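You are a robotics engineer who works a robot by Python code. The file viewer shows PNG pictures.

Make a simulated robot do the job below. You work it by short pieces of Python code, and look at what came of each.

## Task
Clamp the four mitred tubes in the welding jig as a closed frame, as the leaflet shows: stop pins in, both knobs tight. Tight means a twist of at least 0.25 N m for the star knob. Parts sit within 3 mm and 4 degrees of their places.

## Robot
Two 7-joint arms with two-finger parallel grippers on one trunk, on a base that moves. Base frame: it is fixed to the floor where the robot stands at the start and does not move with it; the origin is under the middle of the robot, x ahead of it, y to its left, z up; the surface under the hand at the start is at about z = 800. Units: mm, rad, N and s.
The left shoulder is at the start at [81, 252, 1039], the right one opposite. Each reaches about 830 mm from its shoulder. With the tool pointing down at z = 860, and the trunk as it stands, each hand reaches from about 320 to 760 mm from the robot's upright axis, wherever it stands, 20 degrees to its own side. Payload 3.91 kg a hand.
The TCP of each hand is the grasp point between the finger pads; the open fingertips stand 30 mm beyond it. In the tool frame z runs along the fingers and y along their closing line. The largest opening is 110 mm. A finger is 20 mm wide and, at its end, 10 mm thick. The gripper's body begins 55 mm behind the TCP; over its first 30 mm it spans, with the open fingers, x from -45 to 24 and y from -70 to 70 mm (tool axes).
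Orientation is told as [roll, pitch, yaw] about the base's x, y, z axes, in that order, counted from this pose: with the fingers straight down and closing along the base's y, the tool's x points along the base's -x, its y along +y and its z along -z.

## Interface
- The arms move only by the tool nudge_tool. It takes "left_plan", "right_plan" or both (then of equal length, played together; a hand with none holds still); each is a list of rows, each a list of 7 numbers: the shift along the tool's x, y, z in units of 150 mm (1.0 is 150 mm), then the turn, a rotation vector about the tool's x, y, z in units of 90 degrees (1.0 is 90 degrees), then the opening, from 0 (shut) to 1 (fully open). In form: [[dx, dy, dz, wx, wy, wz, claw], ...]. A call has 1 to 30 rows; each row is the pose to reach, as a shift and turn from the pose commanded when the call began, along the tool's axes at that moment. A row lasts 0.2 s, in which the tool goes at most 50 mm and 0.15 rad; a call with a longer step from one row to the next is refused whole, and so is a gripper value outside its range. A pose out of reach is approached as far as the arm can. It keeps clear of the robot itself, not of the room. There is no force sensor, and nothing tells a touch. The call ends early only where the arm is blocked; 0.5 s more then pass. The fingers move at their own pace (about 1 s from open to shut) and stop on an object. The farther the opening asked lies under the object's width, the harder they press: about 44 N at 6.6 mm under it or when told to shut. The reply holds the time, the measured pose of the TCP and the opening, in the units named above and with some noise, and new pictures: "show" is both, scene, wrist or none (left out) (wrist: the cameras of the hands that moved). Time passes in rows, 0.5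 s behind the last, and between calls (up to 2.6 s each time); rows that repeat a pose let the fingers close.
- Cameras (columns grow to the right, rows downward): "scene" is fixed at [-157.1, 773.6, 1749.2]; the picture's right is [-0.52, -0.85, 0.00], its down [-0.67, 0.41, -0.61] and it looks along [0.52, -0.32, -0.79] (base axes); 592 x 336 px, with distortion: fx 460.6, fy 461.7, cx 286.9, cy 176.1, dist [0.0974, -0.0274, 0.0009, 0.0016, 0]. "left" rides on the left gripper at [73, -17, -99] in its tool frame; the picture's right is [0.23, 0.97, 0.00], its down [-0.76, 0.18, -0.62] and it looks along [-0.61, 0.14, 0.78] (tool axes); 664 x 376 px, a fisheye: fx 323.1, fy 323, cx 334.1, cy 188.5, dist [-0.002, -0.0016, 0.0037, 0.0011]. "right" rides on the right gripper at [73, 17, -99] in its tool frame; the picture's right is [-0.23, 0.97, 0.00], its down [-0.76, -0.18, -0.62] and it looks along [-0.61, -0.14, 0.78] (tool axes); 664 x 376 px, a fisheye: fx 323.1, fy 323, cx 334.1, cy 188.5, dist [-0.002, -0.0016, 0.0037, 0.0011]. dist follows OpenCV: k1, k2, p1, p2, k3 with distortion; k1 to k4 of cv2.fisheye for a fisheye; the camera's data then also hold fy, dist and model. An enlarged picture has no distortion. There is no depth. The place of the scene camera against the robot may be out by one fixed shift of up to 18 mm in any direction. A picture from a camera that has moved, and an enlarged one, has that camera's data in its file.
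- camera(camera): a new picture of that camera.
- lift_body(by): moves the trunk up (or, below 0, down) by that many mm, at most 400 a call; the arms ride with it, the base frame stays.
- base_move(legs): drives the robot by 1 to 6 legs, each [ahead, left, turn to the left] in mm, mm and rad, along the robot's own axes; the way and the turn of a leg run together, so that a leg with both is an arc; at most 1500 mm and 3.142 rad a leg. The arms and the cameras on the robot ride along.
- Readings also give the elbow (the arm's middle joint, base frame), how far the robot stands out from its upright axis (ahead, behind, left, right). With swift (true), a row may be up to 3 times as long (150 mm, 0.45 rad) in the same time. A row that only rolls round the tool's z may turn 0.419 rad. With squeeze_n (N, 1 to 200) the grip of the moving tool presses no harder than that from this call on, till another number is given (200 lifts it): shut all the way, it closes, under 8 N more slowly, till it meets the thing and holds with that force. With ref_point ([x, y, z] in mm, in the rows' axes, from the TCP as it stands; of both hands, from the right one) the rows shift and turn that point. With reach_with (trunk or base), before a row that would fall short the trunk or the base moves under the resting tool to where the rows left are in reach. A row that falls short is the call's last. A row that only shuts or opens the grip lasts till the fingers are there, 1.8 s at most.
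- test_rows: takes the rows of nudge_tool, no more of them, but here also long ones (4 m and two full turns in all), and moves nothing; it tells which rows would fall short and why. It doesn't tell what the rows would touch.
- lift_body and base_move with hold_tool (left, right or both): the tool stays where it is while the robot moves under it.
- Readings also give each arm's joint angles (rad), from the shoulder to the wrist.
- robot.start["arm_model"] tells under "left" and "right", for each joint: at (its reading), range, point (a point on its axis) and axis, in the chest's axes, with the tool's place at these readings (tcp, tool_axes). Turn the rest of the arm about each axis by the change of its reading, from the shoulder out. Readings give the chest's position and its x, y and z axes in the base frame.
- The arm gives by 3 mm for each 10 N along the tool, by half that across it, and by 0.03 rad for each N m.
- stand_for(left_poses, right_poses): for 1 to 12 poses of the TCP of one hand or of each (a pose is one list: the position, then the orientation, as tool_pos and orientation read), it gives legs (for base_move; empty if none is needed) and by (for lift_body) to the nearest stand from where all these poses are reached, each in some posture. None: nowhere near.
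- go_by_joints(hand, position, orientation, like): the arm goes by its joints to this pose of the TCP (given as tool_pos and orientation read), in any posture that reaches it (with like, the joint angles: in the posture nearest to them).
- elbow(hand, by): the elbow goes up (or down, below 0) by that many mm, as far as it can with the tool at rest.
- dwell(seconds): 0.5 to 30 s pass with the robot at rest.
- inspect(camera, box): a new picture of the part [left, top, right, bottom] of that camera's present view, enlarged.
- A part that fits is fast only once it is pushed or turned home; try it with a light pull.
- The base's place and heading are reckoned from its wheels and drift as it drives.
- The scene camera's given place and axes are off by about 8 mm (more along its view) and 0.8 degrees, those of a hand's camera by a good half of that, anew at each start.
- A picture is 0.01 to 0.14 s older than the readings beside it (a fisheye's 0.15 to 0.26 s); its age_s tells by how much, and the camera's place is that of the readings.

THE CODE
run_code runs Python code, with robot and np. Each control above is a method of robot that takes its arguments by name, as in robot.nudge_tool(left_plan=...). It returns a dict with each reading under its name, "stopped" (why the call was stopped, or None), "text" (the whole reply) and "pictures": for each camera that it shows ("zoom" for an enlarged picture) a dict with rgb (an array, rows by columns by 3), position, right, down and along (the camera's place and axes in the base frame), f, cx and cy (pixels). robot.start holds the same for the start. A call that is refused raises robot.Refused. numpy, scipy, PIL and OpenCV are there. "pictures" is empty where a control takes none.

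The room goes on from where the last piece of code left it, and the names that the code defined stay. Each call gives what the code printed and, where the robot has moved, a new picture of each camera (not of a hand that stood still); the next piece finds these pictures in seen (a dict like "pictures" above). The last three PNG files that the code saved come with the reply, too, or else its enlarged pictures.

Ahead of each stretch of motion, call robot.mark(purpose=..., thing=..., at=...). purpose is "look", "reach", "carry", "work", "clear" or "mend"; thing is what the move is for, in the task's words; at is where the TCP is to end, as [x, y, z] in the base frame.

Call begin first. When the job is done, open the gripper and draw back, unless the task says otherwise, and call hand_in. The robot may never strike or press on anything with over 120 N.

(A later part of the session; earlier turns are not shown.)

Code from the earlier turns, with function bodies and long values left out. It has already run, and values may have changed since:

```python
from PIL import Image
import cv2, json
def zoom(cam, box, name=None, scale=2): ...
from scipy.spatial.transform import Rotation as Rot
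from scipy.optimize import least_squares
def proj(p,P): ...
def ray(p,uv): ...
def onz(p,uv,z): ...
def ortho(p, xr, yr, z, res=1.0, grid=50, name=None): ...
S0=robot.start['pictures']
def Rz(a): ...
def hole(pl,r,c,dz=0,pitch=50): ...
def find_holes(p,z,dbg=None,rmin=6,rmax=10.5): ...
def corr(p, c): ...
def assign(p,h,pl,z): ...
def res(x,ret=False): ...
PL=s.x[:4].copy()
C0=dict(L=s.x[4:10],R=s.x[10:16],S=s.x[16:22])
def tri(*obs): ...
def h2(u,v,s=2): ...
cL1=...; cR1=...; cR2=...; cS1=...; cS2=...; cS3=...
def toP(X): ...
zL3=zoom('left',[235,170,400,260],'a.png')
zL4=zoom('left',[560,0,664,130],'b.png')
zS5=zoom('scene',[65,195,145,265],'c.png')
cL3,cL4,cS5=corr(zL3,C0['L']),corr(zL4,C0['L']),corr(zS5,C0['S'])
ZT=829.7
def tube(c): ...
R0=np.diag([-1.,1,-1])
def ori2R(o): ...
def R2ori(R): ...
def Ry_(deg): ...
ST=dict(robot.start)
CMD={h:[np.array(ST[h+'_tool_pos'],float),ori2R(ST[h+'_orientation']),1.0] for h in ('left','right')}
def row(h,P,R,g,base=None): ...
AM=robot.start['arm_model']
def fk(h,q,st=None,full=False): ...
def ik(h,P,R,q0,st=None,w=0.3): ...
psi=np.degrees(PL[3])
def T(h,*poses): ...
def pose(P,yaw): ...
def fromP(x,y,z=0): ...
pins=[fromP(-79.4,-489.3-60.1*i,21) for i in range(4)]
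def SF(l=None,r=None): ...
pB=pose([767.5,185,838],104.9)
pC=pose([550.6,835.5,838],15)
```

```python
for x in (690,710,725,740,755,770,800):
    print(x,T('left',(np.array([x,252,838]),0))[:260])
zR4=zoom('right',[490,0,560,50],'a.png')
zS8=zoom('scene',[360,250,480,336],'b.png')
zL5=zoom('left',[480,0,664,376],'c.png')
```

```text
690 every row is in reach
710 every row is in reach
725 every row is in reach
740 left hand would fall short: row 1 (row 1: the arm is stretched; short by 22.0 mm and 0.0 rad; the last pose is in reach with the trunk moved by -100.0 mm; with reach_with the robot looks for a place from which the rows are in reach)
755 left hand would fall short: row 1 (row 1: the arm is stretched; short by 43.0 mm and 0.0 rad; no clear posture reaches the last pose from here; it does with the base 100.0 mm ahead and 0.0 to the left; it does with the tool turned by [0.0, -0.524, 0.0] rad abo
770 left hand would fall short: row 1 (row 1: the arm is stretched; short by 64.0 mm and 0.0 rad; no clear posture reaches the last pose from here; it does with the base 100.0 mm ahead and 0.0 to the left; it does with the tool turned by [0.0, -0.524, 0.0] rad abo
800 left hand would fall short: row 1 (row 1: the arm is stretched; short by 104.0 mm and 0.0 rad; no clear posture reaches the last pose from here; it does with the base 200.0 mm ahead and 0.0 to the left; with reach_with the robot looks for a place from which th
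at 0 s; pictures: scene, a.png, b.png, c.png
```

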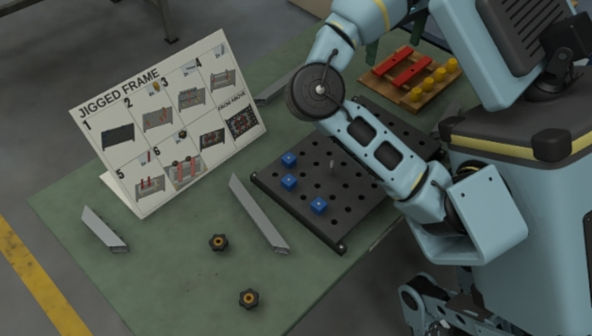

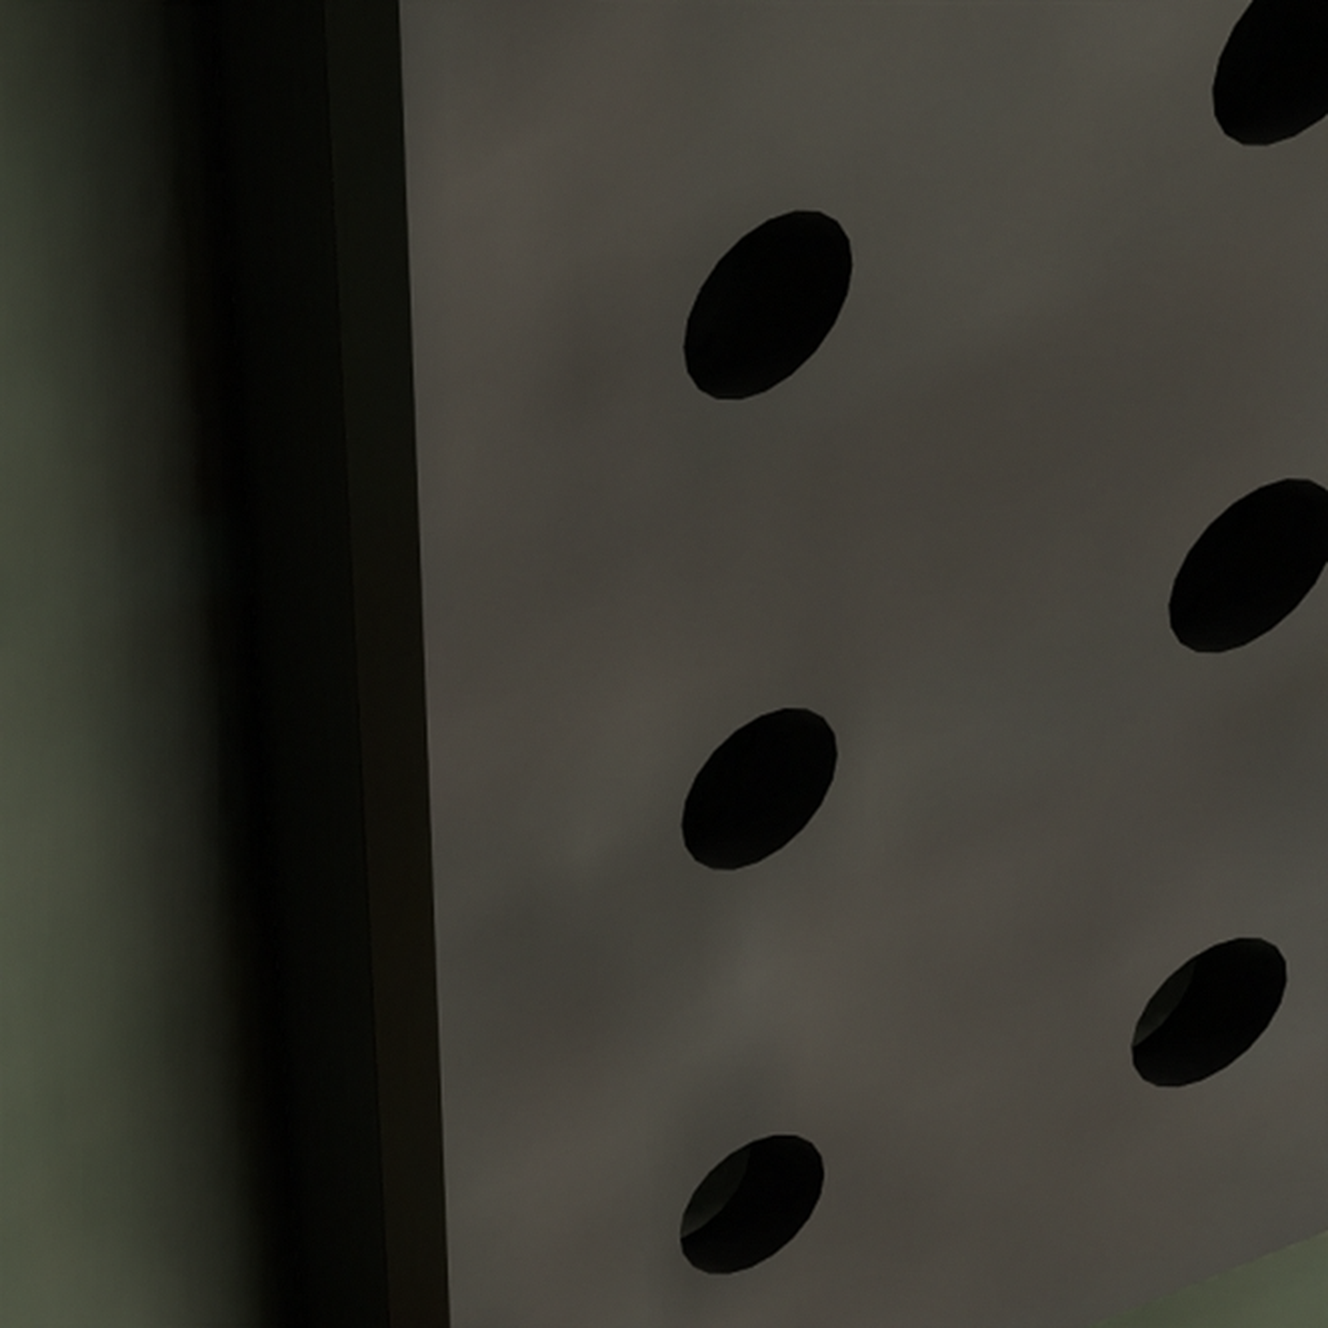

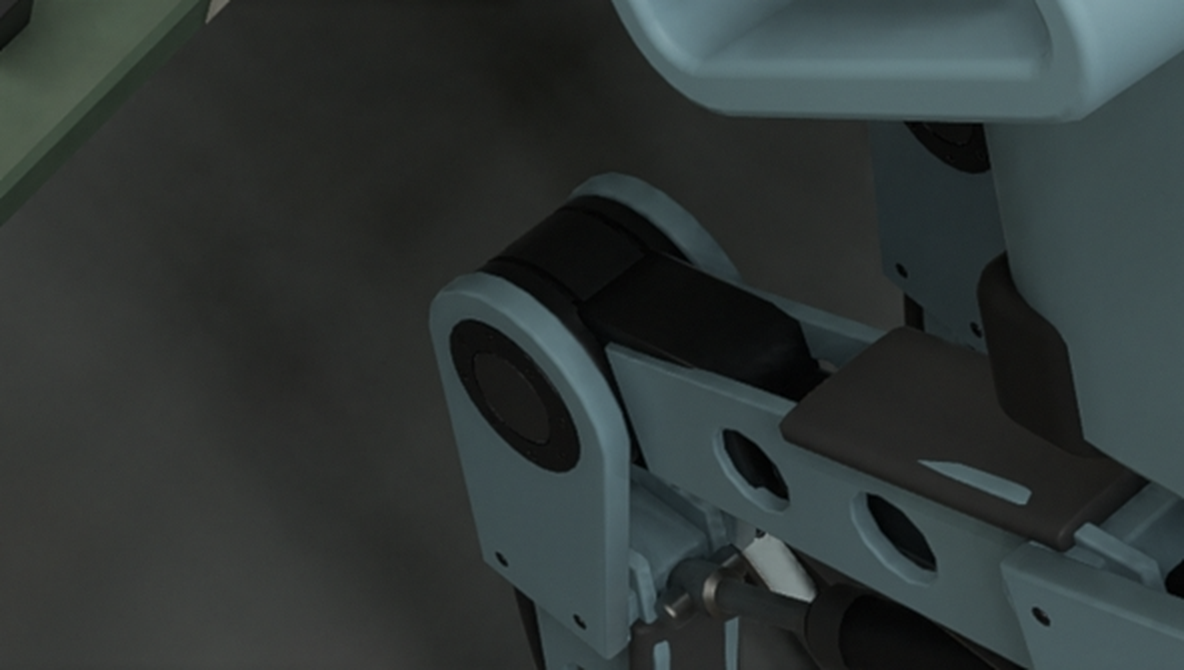

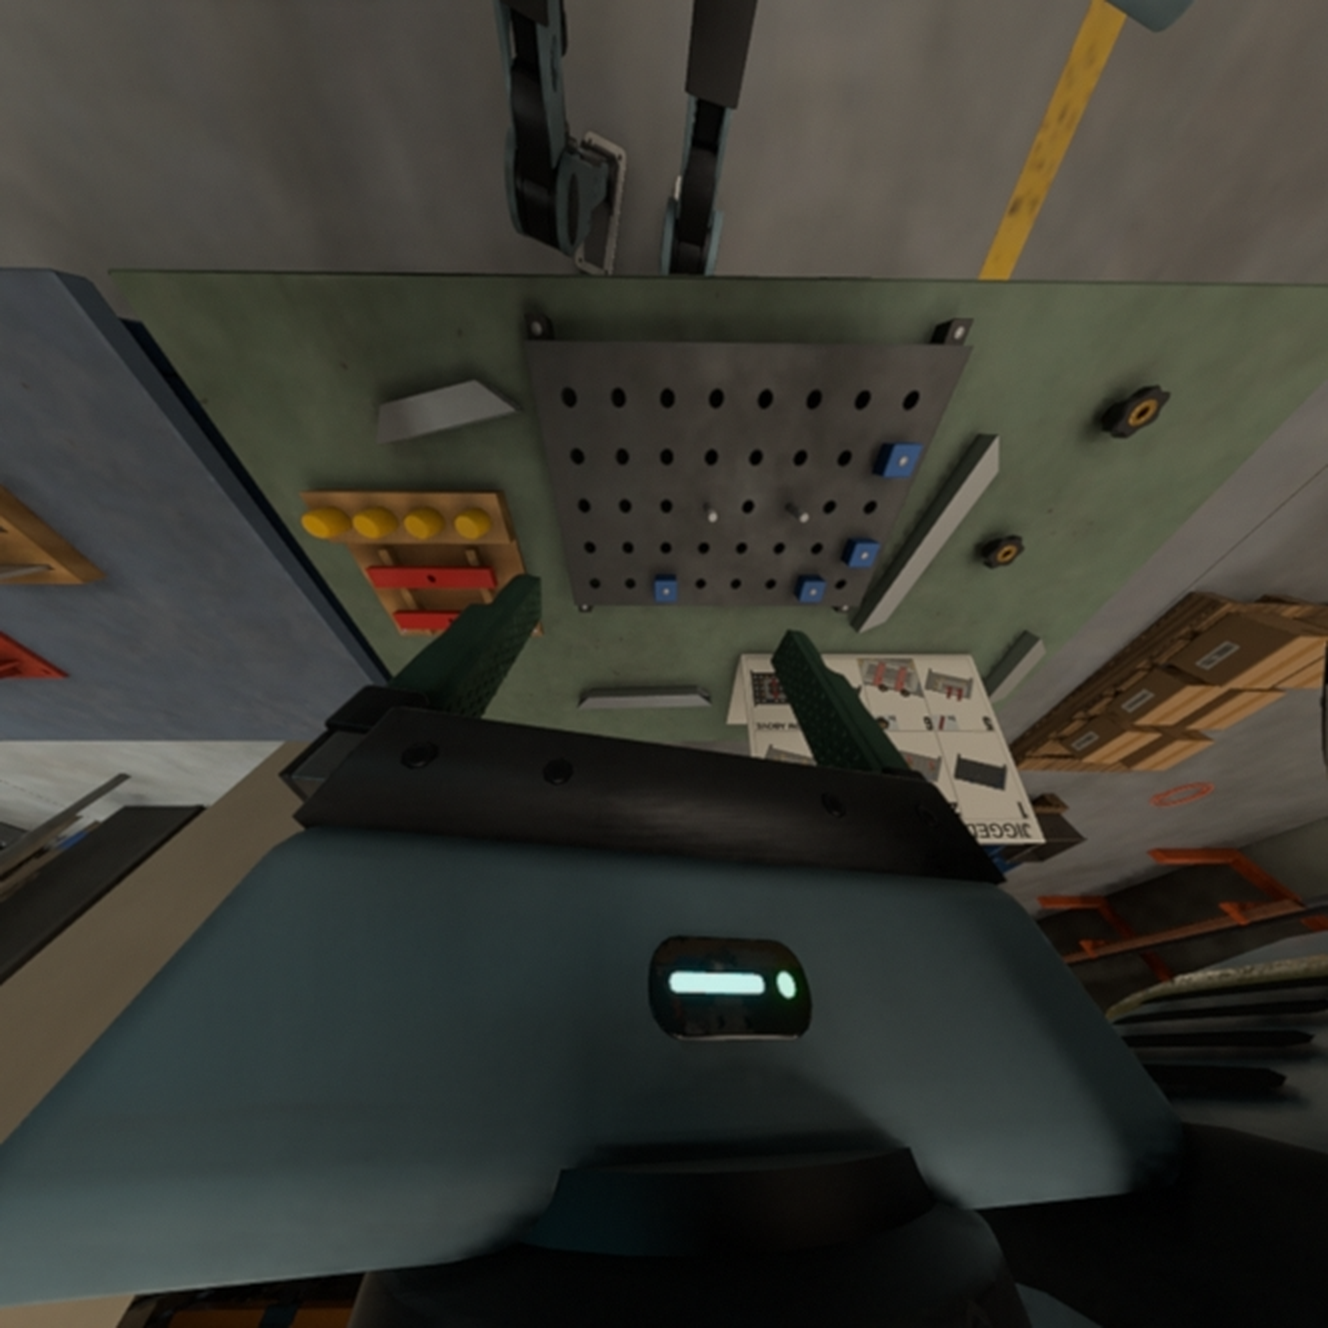

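```python
def toolcam(p,h,st=None):
    st=st or ST; P=np.array(st[h+'_tool_pos']); R=ori2R(st[h+'_orientation'])
    q=dict(p); q['position']=R.T@(p['position']-P)
    for k in('right','down','along'): q[k]=R.T@p[k]
    return q
def mark_pts(z,uv,scale=2,col=(255,0,0),im=None):
    if im is None: im=cv2.resize(z['rgb'],None,fx=scale,fy=scale,interpolation=cv2.INTER_CUBIC)
    for u,v in uv: cv2.drawMarker(im,(int(round((u+.5)*scale-.5)),int(round((v+.5)*scale-.5))),col,cv2.MARKER_CROSS,14,1)
    return im
def gam(a,g=0.6): return (255*(a/255.)**g).astype(np.uint8)
tips=np.array([[sx*10,sy*55,30] for sx in(-1,1) for sy in(-1,1)])
F={}
ims=[]
for h in('left','right'):
    t=toolcam(S0[h],h); print(h,t['position'],t['right'],t['along'])
    uv=proj(t,tips); print(uv)
    row_=[]
    for i in (0,1):
        c=(uv[i]+uv[i+2])/2
        z=zoom(h,[c[0]-35,c[1]-35,c[0]+35,c[1]+35]); F[h,i]=z
        im=mark_pts(dict(rgb=gam(z['rgb'])),proj(toolcam(z,h),tips),1); row_.append(im)
    ims.append(np.hstack(row_))
Image.fromarray(np.vstack(ims)).save('a.png')
k=corr(zS8,C0['S']); d=ray(k,h2(510,395))[0]
for y in (130,150,170,190): print(k['position']+d*(y-k['position'][1])/d[1])
```

```text
left [ 72.95 -16.85 -96.09] [ 0.23  0.97 -0.  ] [-0.6   0.14  0.78]
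[[214.31 142.27]
 [434.09 184.01]
 [215.8  103.9 ]
 [450.05 151.8 ]]
right [ 73.01  16.7  -98.02] [-0.23  0.97 -0.  ] [-0.61 -0.14  0.78]
[[234.55 182.05]
 [452.09 140.06]
 [218.78 150.03]
 [450.42 102.02]]
[132.77 130.   359.91]
[123.35 150.   403.66]
[113.93 170.   447.41]
[104.51 190.   491.16]
at 0 s; pictures: a.png
```

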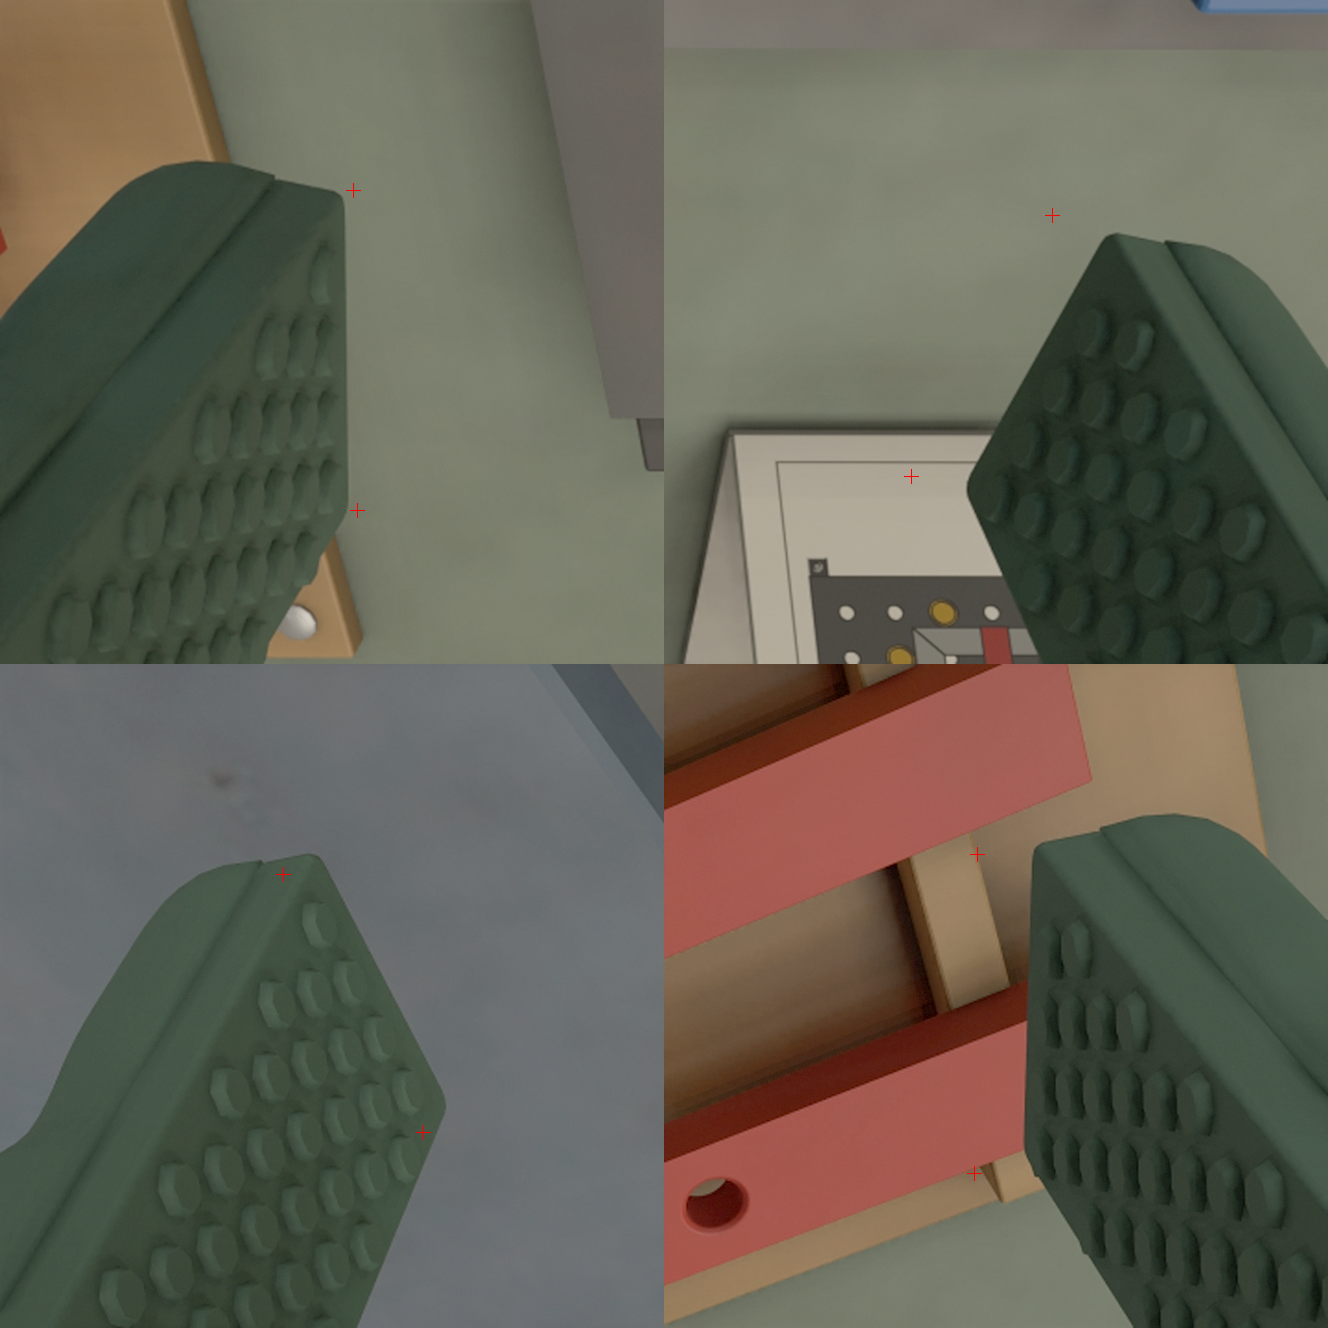

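```python
def virt(a,b,hd=0):
    # plate-frame pose -> pose as seen from the present stand, if robot stood at (a,b,hd) in the plate frame
    def f(x,y,z,yaw):
        v=Rz(-np.radians(hd))@np.array([x-a,y-b,0]); return np.array([v[0]+2.4,v[1]+1.1,PL[2]+z]),yaw-hd
    return f
def TT(h,poses,other):
    o='left' if h=='right' else 'right'
    rows=[row(h,*CMD[h][:2],.5)]+[row(h,P,Ry_(y),0.5) for P,y in poses]
    ro=[row(o,other[0],Ry_(other[1]),.5)]*len(rows)
    t=robot.test_rows(**{h+'_plan':rows,o+'_plan':ro})['text']
    return 'ok' if t.startswith('every') else t[:125]
for a,b in((-590,-150),(-570,-120)):
    v=virt(a,b); print(a,b)
    pk_l=v(-39,106,200,-12); pk_r=v(-100,-520,200,0)
    for nm,h,ps in [('pin4','right',[(-79,-670,100,0),(-79,-670,23,0)]),('h41','right',[(-200,-50,120,0),(-200,-50,38,0)]),('h41y','right',[(-200,-50,120,45),(-200,-50,38,45)]),
        ('h45','right',[(-200,-250,120,0),(-200,-250,38,0)]),('h36','right',[(-150,-300,120,0),(-150,-300,38,0)]),
        ('D','right',[(-188,-495,100,-79),(-188,-495,-2,-79)]),('D','right',[(-188,-495,100,101),(-188,-495,-2,101)]),
        ('lshort','right',[(-100,-31,120,0),(-100,-31,38,0)]),('st2','right',[(65,-580,100,90),(65,-580,10,90)]),('st2','right',[(65,-580,100,-90),(65,-580,10,-90)]),
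        ('stud2','right',[(-100,-100,140,0),(-100,-100,55,0)]),('far','right',[(-31,-150,120,90),(-31,-150,38,90)]),('far','right',[(-31,-150,120,-90),(-31,-150,38,-90)]),
        ('A','left',[(-39,106,100,-11.5),(-39,106,-2,-11.5)]),('near','left',[(-169,-150,120,-90),(-169,-150,38,-90)]),('rshort','left',[(-100,-269,120,0),(-100,-269,38,0)]),
        ('k','left',[(-192,263,100,0),(-192,263,-5,0)]),('stud4','left',[(-100,-200,140,0),(-100,-200,65,0)])]:
        print(' ',nm,h,ps[0][3],TT(h,[v(*p) for p in ps],pk_l if h=='right' else pk_r))
```

```text
-590 -150
  pin4 right 0 ok
  h41 right 0 ok
  h41y right 45 ok
  h45 right 0 ok
  h36 right 0 ok
  D right -79 ok
  D right 101 ok
  lshort right 0 ok
  st2 right 90 ok
  st2 right -90 ok
  stud2 right 0 ok
  far right 90 ok
  far right -90 ok
  A left -11.5 ok
  near left -90 ok
  rshort left 0 ok
  k left 0 ok
  stud4 left 0 ok
-570 -120
  pin4 right 0 ok
  h41 right 0 ok
  h41y right 45 ok
  h45 right 0 ok
  h36 right 0 ok
  D right -79 ok
  D right 101 ok
  lshort right 0 ok
  st2 right 90 ok
  st2 right -90 ok
  stud2 right 0 ok
  far right 90 ok
  far right -90 ok
  A left -11.5 ok
  near left -90 ok
  rshort left 0 left hand would fall short: row 2 (row 2: the arm would meet the robot's body; short by 22.0 mm and 0.0 rad; another posture 
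  k left 0 ok
  stud4 left 0 ok
at 0 s; pictures: scene
```

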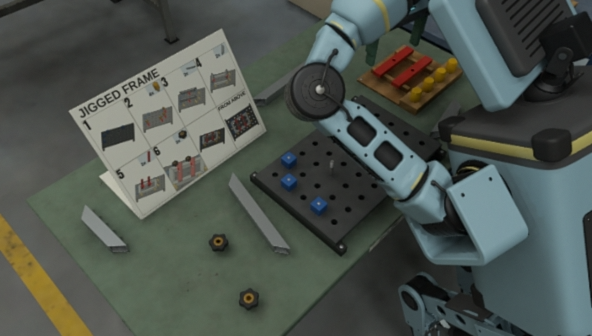

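```python
LOG=[]
def upd(r):
    for k,v in r.items():
        if k not in('pictures','text'): ST[k]=v
    LOG.append({k:v for k,v in r.items() if k!='pictures'})
    return r
def resync(h):
    CMD[h][0]=np.array(ST[h+'_tool_pos'],float); CMD[h][1]=ori2R(ST[h+'_orientation'])
def leg_to(X,hd):
    x,y,t=ST['robot x, y, heading']; d=(Rz(-t)@np.array([X[0]-x,X[1]-y,0]))[:2]; th=hd-t
    if abs(th)<1e-3: return [float(d[0]),float(d[1]),float(th)]
    V=np.array([[np.sin(th),-(1-np.cos(th))],[1-np.cos(th),np.sin(th)]])/th
    a=np.linalg.solve(V,d); return [float(a[0]),float(a[1]),float(th)]
X=fromP(-590,-150); leg=leg_to(X,PL[3]); print(X,leg)
robot.mark(purpose='reach',thing='stop pins',at=[float(v) for v in X[:2]+(Rz(PL[3])@[448.7,-233,0])[:2]]+[1172.])
r=upd(robot.base_move(legs=[leg])); print(r['text'])
for h in CMD: resync(h)
```

```text
[-81.17 135.72 839.84] [-68.30100128233185, 143.34763640585928, 0.22385207696019946]
clock: 2.3
left_tool_pos: [284.6, 363.0, 1162.0]
left_orientation: [-0.002, -0.001, 0.224]
left_finger_gap: 109.9
left_joint angles: [2.721, 0.543, -1.302, 1.702, 2.178, -2.011, 1.368]
left_elbow: [148.0, 600.6, 1205.2]
right_tool_pos: [406.7, 8.3, 1172.2]
right_orientation: [0.0, 0.0, 0.222]
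right_finger_gap: 109.7
right_joint angles: [2.876, 0.721, -1.567, 1.593, 2.162, -2.011, 1.011]
right_elbow: [293.1, -238.4, 1215.3]
trunk travel left (down, up): [-300.0, 214.0]
robot x, y, heading: [-82.9, 136.2, 0.225]
stands out: [500.0, 316.0, 472.0, 516.0]
chest position: [-21.9, 150.1, 1049.0]
chest axes: [[0.8122, 0.1842, -0.5535], [-0.2213, 0.9752, -0.0003], [0.5397, 0.1228, 0.8329]]
at 2 s; pictures: scene, right, left
```

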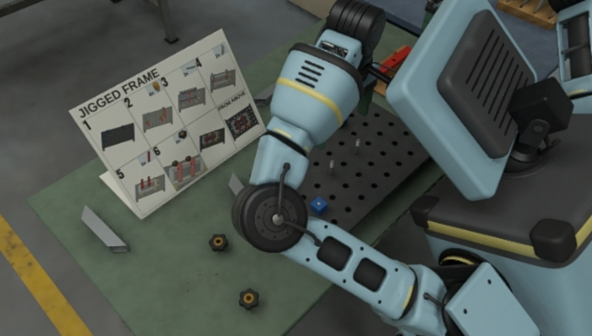

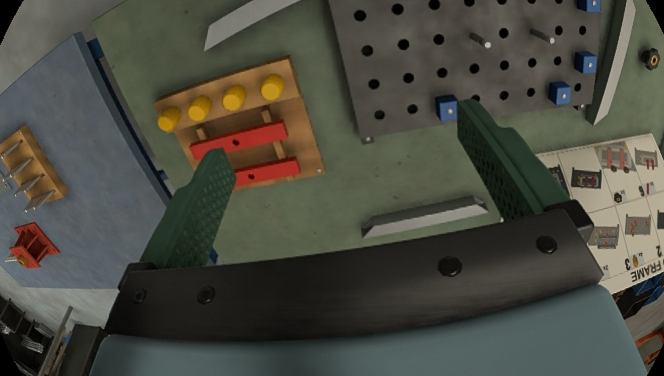

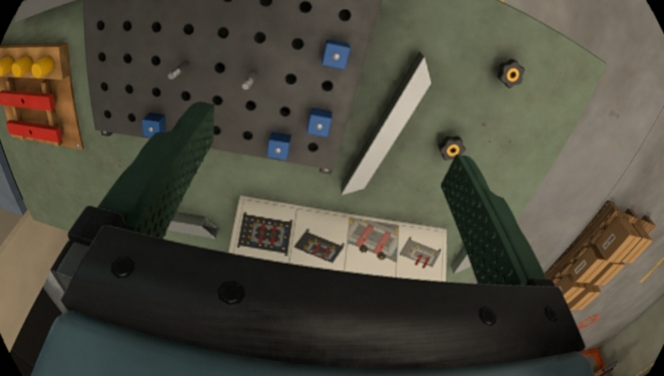

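```python
def camM(p):
    A=np.array([p['right'],p['down'],p['along']]).T; u,_,vt=np.linalg.svd(A); M=np.eye(4); M[:3,:3]=u@vt; M[:3,3]=p['position']; return M
def withM(p,M):
    q=dict(p); q['position']=M[:3,3].copy(); q['right'],q['down'],q['along']=M[:3,:3].T.copy(); return q
def X6(c):
    M=np.eye(4); M[:3,:3]=Rot.from_rotvec(c[3:6]).as_matrix(); M[:3,3]=c[:3]; return M
def PLM(pl):
    M=np.eye(4); M[:3,:3]=Rz(pl[3]); M[:3,3]=pl[:3]; return M
def PRM(P,R):
    M=np.eye(4); M[:3,:3]=R; M[:3,3]=P; return M
inv=np.linalg.inv
def toolM(h,st=None):
    st=st or ST; return PRM(st[h+'_tool_pos'],ori2R(st[h+'_orientation']))
CC={'left':C0['L'].copy(),'right':C0['R'].copy(),'scene':C0['S'].copy()}
PL_start=PL.copy()
GRID=np.array([[-50*r,-50*c,0.] for r in range(5) for c in range(8)])
def locate(h,boxes=None,verbose=True,M0=None):
    full=robot.camera(camera=h)['pictures'][h]
    if M0 is None: M0=inv(PLM(PL_start if h=='scene' else PL))@camM(full)@X6(CC[h])
    if boxes is None:
        uv=proj(withM(full,M0),GRID); H,W=full['rgb'].shape[:2]
        ok=(uv[:,0]>10)&(uv[:,0]<W-10)&(uv[:,1]>-10)&(uv[:,1]<(250 if h!='scene' else H))
        if ok.sum()<3: return None
        lo=np.maximum(uv[ok].min(0)-15,0); hi=np.minimum(uv[ok].max(0)+15,[W,H])
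        n=max(1,int(np.ceil((hi[0]-lo[0])/200))); xs=np.linspace(lo[0],hi[0],n+1)
        boxes=[[xs[i],lo[1],xs[i+1],hi[1]] for i in range(n)]
    zs=[zoom(h,b) for b in boxes]; M=M0
    for it in range(2):
        obs=[]
        for z in zs:
            q=withM(z,M); hs=find_holes(q,0,rmin=7.2,rmax=8.8)
            for x,y,r,e,u,v in hs:
                g=np.round(np.array([x,y])/50)*50
                if -201<g[0]<1 and -351<g[1]<1 and np.hypot(x-g[0],y-g[1])<(20 if it==0 else 1.5) and e<0.2: obs.append((z,np.r_[g,0],np.array([u,v])))
        if len(obs)<4: print('few holes',len(obs)); return None
        def f(c):
            Mc=M@X6(c); return np.r_[np.concatenate([(proj(withM(z,Mc),g)[0]-uv)/z['f']*1000 for z,g,uv in obs]),c[:3]*0.003,c[3:]*2]
        s=least_squares(f,np.zeros(6),x_scale=[1,1,1,.003,.003,.003],loss='soft_l1',f_scale=0.3); M=M@X6(s.x)
    rec=dict(h=h,M=M,given=camM(full),tool=toolM(h) if h!='scene' else None,q=ST.get(h+'_joint angles'),n=len(obs),rms=np.sqrt((s.fun[:-6]**2).mean()),full=full,stand=STAND,clock=ST['clock'])
    if verbose: print(h,'holes',len(obs),'rms mrad %.2f'%rec['rms'],'cam',M[:3,3],'shift from prior',M[:3,3]-M0[:3,3])
    RECS.append(rec); return rec
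RECS=[]; STAND=0
for h,k in(('left','L'),('right','R')):
    RECS.append(dict(h=h,M=inv(PLM(PL))@camM(S0[h])@X6(C0[k]),given=camM(S0[h]),tool=toolM(h,robot.start),n=30,stand=0))
STAND=1
rl=locate('left'); rr=locate('right')
for rec in RECS:
    E=inv(rec['tool'])@rec['given']; print(rec['h'],E[:3,3],np.degrees(Rot.from_matrix(E[:3,:3]).as_rotvec()))
    W=rec['given']@X6(CC[rec['h']])@inv(rec['M']); print('   plate',W[:3,3],np.degrees(Rot.from_matrix(W[:3,:3]).as_rotvec()))
```

```text
left holes 31 rms mrad 0.08 cam [-250.86  -28.12  415.24] shift from prior [ 2.87 -1.64 -0.37]
right holes 27 rms mrad 0.07 cam [-215.17 -367.71  431.66] shift from prior [ 1.55 -4.01 -0.54]
left [ 72.95 -16.85 -96.09] [-32.45 -25.61  73.85]
   plate [461.08 412.41 839.84] [-0.    0.   12.77]
right [ 73.01  16.7  -98.02] [-27.36 -34.34  98.81]
   plate [461.08 412.41 839.84] [-0.   -0.   12.77]
left [ 72.22 -17.36 -96.34] [-32.53 -25.7   73.72]
   plate [458.22 413.98 840.49] [-0.04 -0.08 12.96]
right [ 73.51  18.13 -97.8 ] [-27.45 -34.6   98.67]
   plate [458.41 414.81 839.19] [-0.22 -0.11 12.95]
at 2 s; pictures: 124_zoom.png, 126_zoom.png, 127_zoom.png
```

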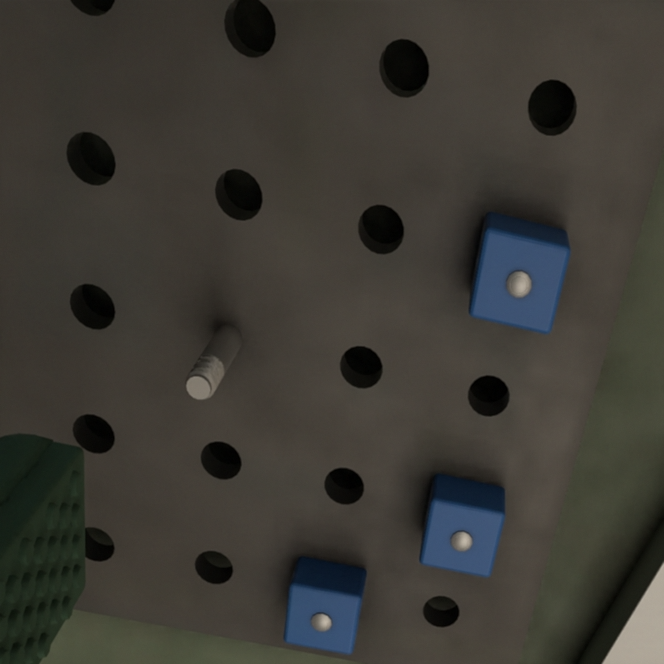

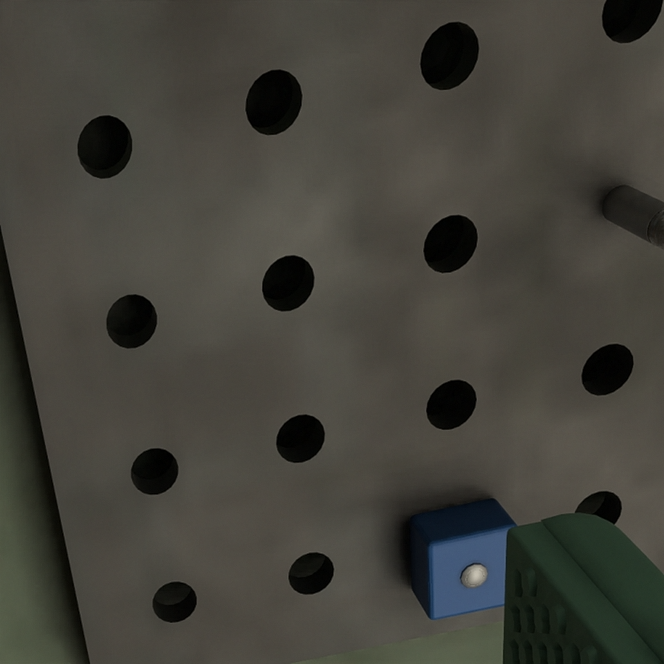

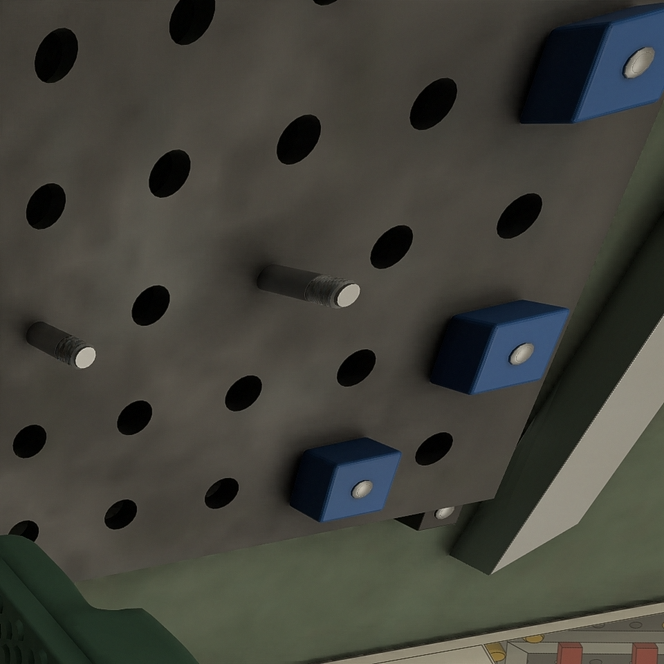

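```python
FT={'left':[(0,(10,-55),(343,195)),(0,(-10,-55),(349,512)),(1,(10,55),(446,233)),(1,(-10,55),(302,489))],
    'right':[(0,(10,-55),(320,189)),(0,(-10,-55),(447,443)),(1,(10,55),(370,182)),(1,(-10,55),(360,491))]}
XN={}
for h in('left','right'):
    Es=[inv(r['tool'])@r['given'] for r in RECS if r['h']==h]
    XN[h]=PRM(np.mean([e[:3,3] for e in Es],0),Rot.from_matrix([e[:3,:3] for e in Es]).mean().as_matrix())
XH={}; PLS={}
def calib(verbose=True):
    global PL
    recs=[r for r in RECS if r['h']!='scene' and r.get('use',True) and r['n']>=6]
    ns=max(r['stand'] for r in recs)+1
    def f(x):
        X={'left':XN['left']@X6(x[:6]),'right':XN['right']@X6(x[6:12])}; g=x[12:15]; out=[x[0:3]/3,x[3:6]/.005,x[6:9]/3,x[9:12]/.005,g/np.array([.4,.5,.5])]
        for h in X:
            for i,(a,b),uv in FT[h]:
                z=F[h,i]; out.append((proj(withM(z,X[h]),[a+np.sign(a)*g[0],b+np.sign(b)*g[1],30+g[2]])[0]-uv)/z['f']*160/0.25)
        for r in recs:
            pl=x[15+4*r['stand']:19+4*r['stand']]
            Tm=PLM(pl)@r['M']@inv(X[r['h']])
            out.append((Tm[:3,3]-r['tool'][:3,3])/0.7); out.append(Rot.from_matrix(Tm[:3,:3]@r['tool'][:3,:3].T).as_rotvec()/0.0025)
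        return np.concatenate(out)
    s=least_squares(f,np.r_[np.zeros(15),np.tile(PL,ns)],x_scale=np.r_[[1,1,1,.003,.003,.003]*2,1,1,1,[1,1,1,.003]*ns],loss='soft_l1',f_scale=2)
    x=s.x; XH['left']=XN['left']@X6(x[:6]); XH['right']=XN['right']@X6(x[6:12]); CC['left']=x[:6]; CC['right']=x[6:12]
    for i in range(ns): PLS[i]=x[15+4*i:19+4*i]
    PL=PLS[STAND].copy() if STAND in PLS else PL
    if verbose:
        for h in XH: print(h,XH[h][:3,3],np.degrees(CC[h][3:]))
        print('finger',x[12:15],'PL',PL[:3],np.degrees(PL[3]).round(2)); print('finger res',s.fun[15:31]*.25)
        print((s.fun[31:].reshape(-1,6)*[.7,.7,.7,2.5,2.5,2.5])[-6:])
calib()
def pz(h,box,name=None,rec=None,scale=2,g=None):
    rec=rec or [r for r in RECS if r['h']==h][-1]
    z=withM(zoom(h,box),rec['M'])
    if name:
        a=z['rgb'] if g is None else gam(z['rgb'],g)
        Image.fromarray(cv2.resize(a,None,fx=scale,fy=scale,interpolation=cv2.INTER_CUBIC)).save(name)
    return z
zp=pz('right',[145,50,330,195],'a.png')
```

```text
left [ 70.76 -18.85 -92.29] [0.08 0.28 0.15]
right [ 72.97  14.46 -98.64] [-0.01  0.   -0.41]
finger [-0.36  0.49 -0.07] PL [458.08 413.12 839.05] 13.1
finger res [ 0.08 -0.04 -0.07  0.1   0.03 -0.03 -0.01 -0.03 -0.11  0.1   0.14 -0.09 -0.06 -0.    0.01  0.01]
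[[-0.2  -0.24 -0.23  0.61  0.84 -0.92]
 [ 0.2   0.24  0.23 -0.86  1.26 -0.16]
 [ 0.42 -0.03  0.06  0.99  0.02  0.79]
 [-0.42  0.03 -0.06  0.69 -0.92  1.04]]
at 2 s; pictures: a.png
```

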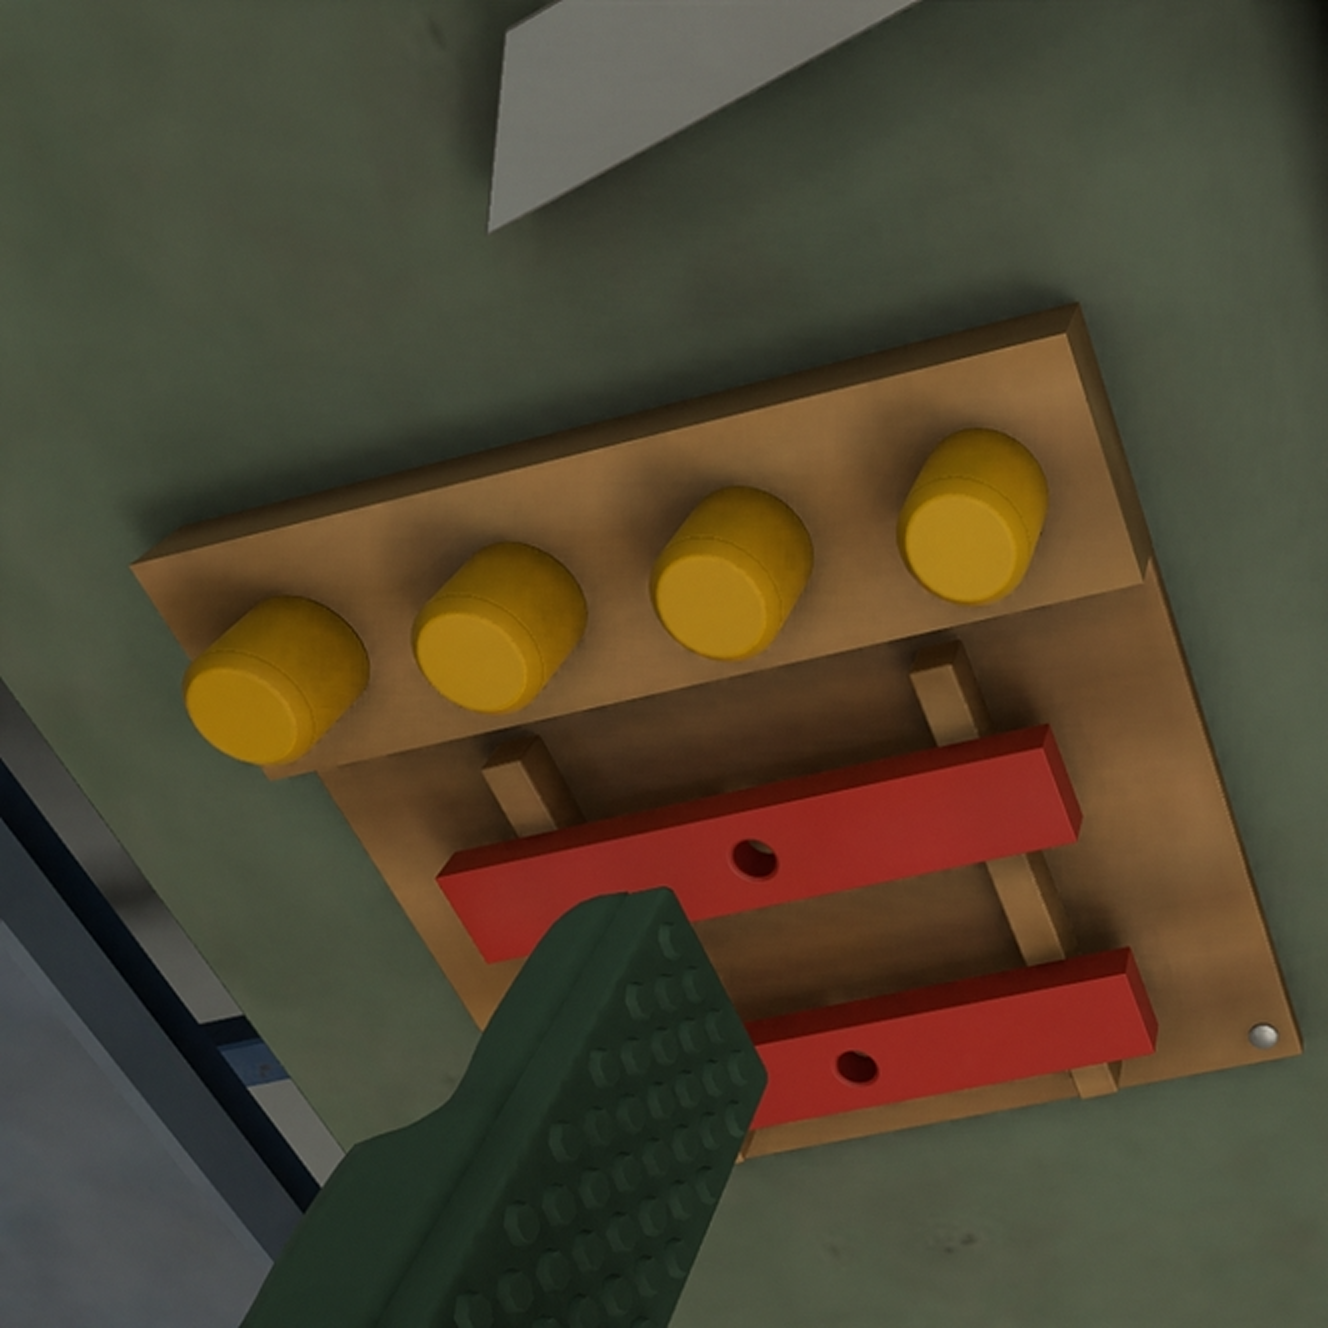

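```python
def inP(p,pl=None): return withM(p,inv(PLM(PL_start if pl is None else pl))@camM(p))
pR1=inP(cR1)
for a,b in (((1040,398),(960,540)),((750,535),(711,599)),((481,657),(471,657)),((236,775),(242,712)),((697,853),(755,859)),((775,1074),(857,1067)),((1033,652),(1044,757)),((1056,757),(1076,843)),((361,942),(437,879)),((403,1029),(487,962)),((487,182),(489,233))):
    print(*tri((pR1,h2(*a)),(zp,h2(*b))))
def topface(p,z,c,R=12.5,rr=3):
    # radial edge search for a bright disc at height z near c
    g=p['rgb'].astype(np.float32)[:,:,:2].sum(2); g=cv2.GaussianBlur(g,(0,0),0.8)
    c=np.array(c[:2],float)
    for it in range(3):
        th=np.linspace(0,2*np.pi,72,endpoint=False); rs=np.arange(R-rr,R+rr,0.05)
        P=np.stack([c[0]+np.cos(th)[:,None]*rs,c[1]+np.sin(th)[:,None]*rs,np.full((72,len(rs)),z)],-1)
        uv=proj(p,P.reshape(-1,3)).astype(np.float32).reshape(72,-1,2)
        v=cv2.remap(g,uv[...,0],uv[...,1],cv2.INTER_CUBIC); d=-np.gradient(cv2.GaussianBlur(v,(9,1),0),axis=1)
        r=rs[d.argmax(1)]; Q=np.c_[c[0]+np.cos(th)*r,c[1]+np.sin(th)*r]
        s=least_squares(lambda x:np.hypot(Q[:,0]-x[0],Q[:,1]-x[1])-x[2],[*c,R],loss='cauchy',f_scale=0.1); c=s.x[:2]; R=s.x[2]; rr=1.5
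    return c,R,np.median(abs(s.fun))
for i in range(4):
    print(topface(pR1,21,[-79.5,-489.5-60*i]),topface(zp,21,[-79.5,-489.5-60*i]))

from scipy.spatial.transform import Slerp
def plan(h,wps,step=42,astep=0.13,blend=35,start=None,ease=True,n=None):
    """wps: list of (P,R,g) in the base frame. Smooth rows through them."""
    S=[start or tuple(CMD[h])]+[tuple(w) for w in wps]
    Ps=np.array([s[0] for s in S],float); Rs=Rot.from_matrix([s[1] for s in S]); gs=np.array([s[2] for s in S],float)
    L=np.linalg.norm(np.diff(Ps,axis=0),axis=1); U=np.linspace(0,len(S)-1,400*(len(S)-1)+1)
    P=np.stack([np.interp(U,np.arange(len(S)),Ps[:,k]) for k in range(3)],1)
    for i in range(1,len(S)-1):
        if min(L[i-1],L[i])<1e-3: continue
        b=min(blend,L[i-1]/2,L[i]/2); u0=i-b/L[i-1]; u1=i+b/L[i]
        if b<=0: continue
        A=Ps[i]+(Ps[i-1]-Ps[i])*b/L[i-1]; B=Ps[i]+(Ps[i+1]-Ps[i])*b/L[i]
        m=(U>u0)&(U<u1); t=np.where(U[m]<i,0.5*(U[m]-u0)/(i-u0),0.5+0.5*(U[m]-i)/(u1-i))[:,None]
        P[m]=(1-t)**2*A+2*t*(1-t)*Ps[i]+t*t*B
    R=Slerp(np.arange(len(S)),Rs)(U); G=np.interp(U,np.arange(len(S)),gs)
    c=np.maximum(np.linalg.norm(np.diff(P,axis=0),axis=1)/step,(R[:-1].inv()*R[1:]).magnitude()/astep)+1e-7
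    s=np.r_[0,np.cumsum(c)]; tot=s[-1]
    N=n or max(1,int(np.ceil(tot+(1.6 if ease else 0))))
    w=np.ones(N)
    if ease and N>=3:
        w[0]=0.55; w[-1]=0.3; w[-2]=min(w[-2],0.7)
    t=np.cumsum(w)/w.sum()*tot; idx=np.clip(np.searchsorted(s,t-1e-9),0,len(U)-1); idx[-1]=len(U)-1
    return [(P[i],R[i].as_matrix(),G[i]) for i in idx]
def W(x,y,z,yaw,g,pl=None):
    pl=PL if pl is None else pl
    return (pl[:3]+Rz(pl[3])@np.array([x,y,z],float),Rz(pl[3]+np.radians(yaw))@R0,g/110)
def rows_of(h,seq): return [row(h,*s) for s in seq]
def pad(d):
    n=max(len(v) for v in d.values()); return {h:list(v)+[v[-1]]*(n-len(v)) for h,v in d.items()}
def test(**d):
    d=pad(d); return robot.test_rows(**{h+'_plan':rows_of(h,v) for h,v in d.items()})['text']
def go(opts={},quiet=False,**d):
    d=pad(d); r=upd(robot.nudge_tool(**{h+'_plan':rows_of(h,v) for h,v in d.items()},**opts))
    for h,v in d.items():
        CMD[h]=[np.array(v[-1][0]),np.array(v[-1][1]),v[-1][2]]
        if not quiet: show(h)
    if r['stopped']: print('STOPPED',r['stopped'],r['text'])
    return r
def show(h):
    Tm=inv(PLM(PL))@toolM(h); e=np.array(ST[h+'_tool_pos'])-CMD[h][0]
    print(h,'t=%.1f'%ST['clock'],'P',Tm[:3,3],'ori',np.degrees(R2ori(Tm[:3,:3])),'gap',ST[h+'_finger_gap'],'err',Rz(-PL[3])@e,'q',np.array(ST[h+'_joint angles']))
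def mark(purpose,thing,w): robot.mark(purpose=purpose,thing=thing,at=[round(float(v),1) for v in w[0]])
# planned first approach
sr=plan('right',[W(-79.5,-489.5,100,0,46),W(-79.5,-489.5,70,0,46)])
sl=plan('left',[W(-90,130,230,-11.5,60)],n=len(sr))
print(len(sr),test(right=sr,left=sl))
```

```text
[ -81.19 -489.45   21.94] [0.8, 0.8]
[ -80.91 -549.37   21.73] [0.83, 0.83]
[ -81.   -609.62   21.48] [0.26, 0.26]
[ -80.37 -669.76   21.11] [0.42, 0.42]
[  -4.69 -579.76   -2.76] [0.32, 0.32]
[  64.9  -579.65   -2.46] [0.24, 0.24]
[ -17.71 -495.23   -1.53] [0.98, 0.98]
[   8.67 -495.25   -1.44] [0.05, 0.05]
[ -18.42 -664.59   -2.54] [0.08, 0.08]
[   8.47 -664.45   -1.69] [0.5, 0.5]
[-158.57 -574.84  -10.86] [0.21, 0.21]
(array([ -78.88, -489.25]), np.float64(12.53928364003136), np.float64(0.19227455434095564)) (array([ -79.9 , -490.07]), np.float64(12.212551019242028), np.float64(0.08480412149137351))
(array([ -79.22, -549.87]), np.float64(12.206928014770856), np.float64(0.09065651451808865)) (array([ -79.88, -550.16]), np.float64(12.197995891285792), np.float64(0.07024426382425553))
(array([ -79.28, -610.04]), np.float64(12.15590878974058), np.float64(0.0860348914866309)) (array([ -79.86, -610.21]), np.float64(12.210852666747808), np.float64(0.08429586629234098))
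(array([ -79.38, -670.1 ]), np.float64(12.275531424290957), np.float64(0.09849868159588215)) (array([ -79.89, -670.31]), np.float64(12.321149047887872), np.float64(0.11981130872821932))
9 every row is in reach
at 2 s; pictures: scene
```

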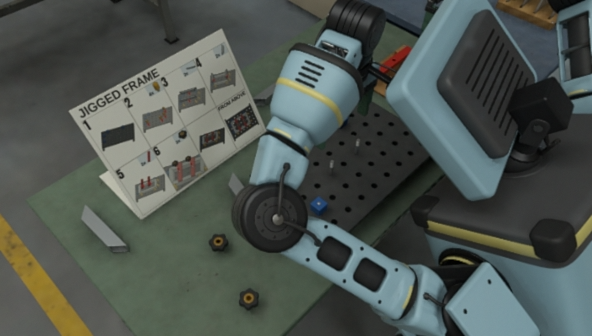

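```python
PIN=[np.array([-79.8,-490-60*i]) for i in range(4)]
w=W(*PIN[0],65,0,46)
sr=plan('right',[W(*PIN[0],125,0,46),w])
sl=plan('left',[W(-39,106,200,-11.5,60)],n=len(sr))
print(test(right=sr+[W(*PIN[0],22,0,46),W(*PIN[0],110,0,46),W(-200,-50,110,0,46),W(-200,-50,36,0,46)],left=sl))
mark('reach','stop pin',w)
r=go(right=sr,left=sl)
rr=locate('right'); rl=locate('left')
calib()
```

```text
every row is in reach
right t=4.7 P [ -80.39 -489.54   66.05] ori [-0.11 -0.06 -0.15] gap 46.0 err [-0.59  0.46  1.05] q [ 2.46  1.05 -1.79  1.81  1.73 -1.58  0.74]
left t=4.7 P [-37.99 105.84 200.95] ori [ -0.11   0.06 -11.38] gap 60.2 err [ 1.01 -0.16  0.95] q [ 2.5   0.72 -1.5   1.5   1.82 -1.88  0.63]
right holes 13 rms mrad 0.12 cam [-153.67 -474.12  164.28] shift from prior [-0.36  1.65 -0.61]
left holes 33 rms mrad 0.32 cam [-110.35  103.17  292.56] shift from prior [ 0.54  1.62 -1.57]
left [ 70.77 -18.82 -92.27] [0.08 0.28 0.15]
right [ 72.98  14.43 -98.7 ] [ 0.    0.01 -0.44]
finger [-0.36  0.49 -0.07] PL [458.06 412.64 839.34] 13.11
finger res [ 0.06 -0.05 -0.09  0.09  0.03 -0.02 -0.01 -0.02 -0.08  0.07  0.16 -0.11 -0.06  0.02  0.    0.03]
[[-0.24 -0.25 -0.2   0.72  0.98 -0.84]
 [ 0.24  0.25  0.2  -0.78  1.13 -0.42]
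 [ 0.41 -0.57  0.36  1.05  0.18  1.  ]
 [-0.32 -0.46  0.18  0.8  -1.03  0.9 ]
 [-0.29  0.03 -0.1  -0.76  0.2   0.92]
 [ 0.21  1.23 -0.46 -0.07 -0.35 -0.09]]
at 5 s; pictures: scene, right, left, 134_zoom.png, 136_zoom.png, 137_zoom.png
```

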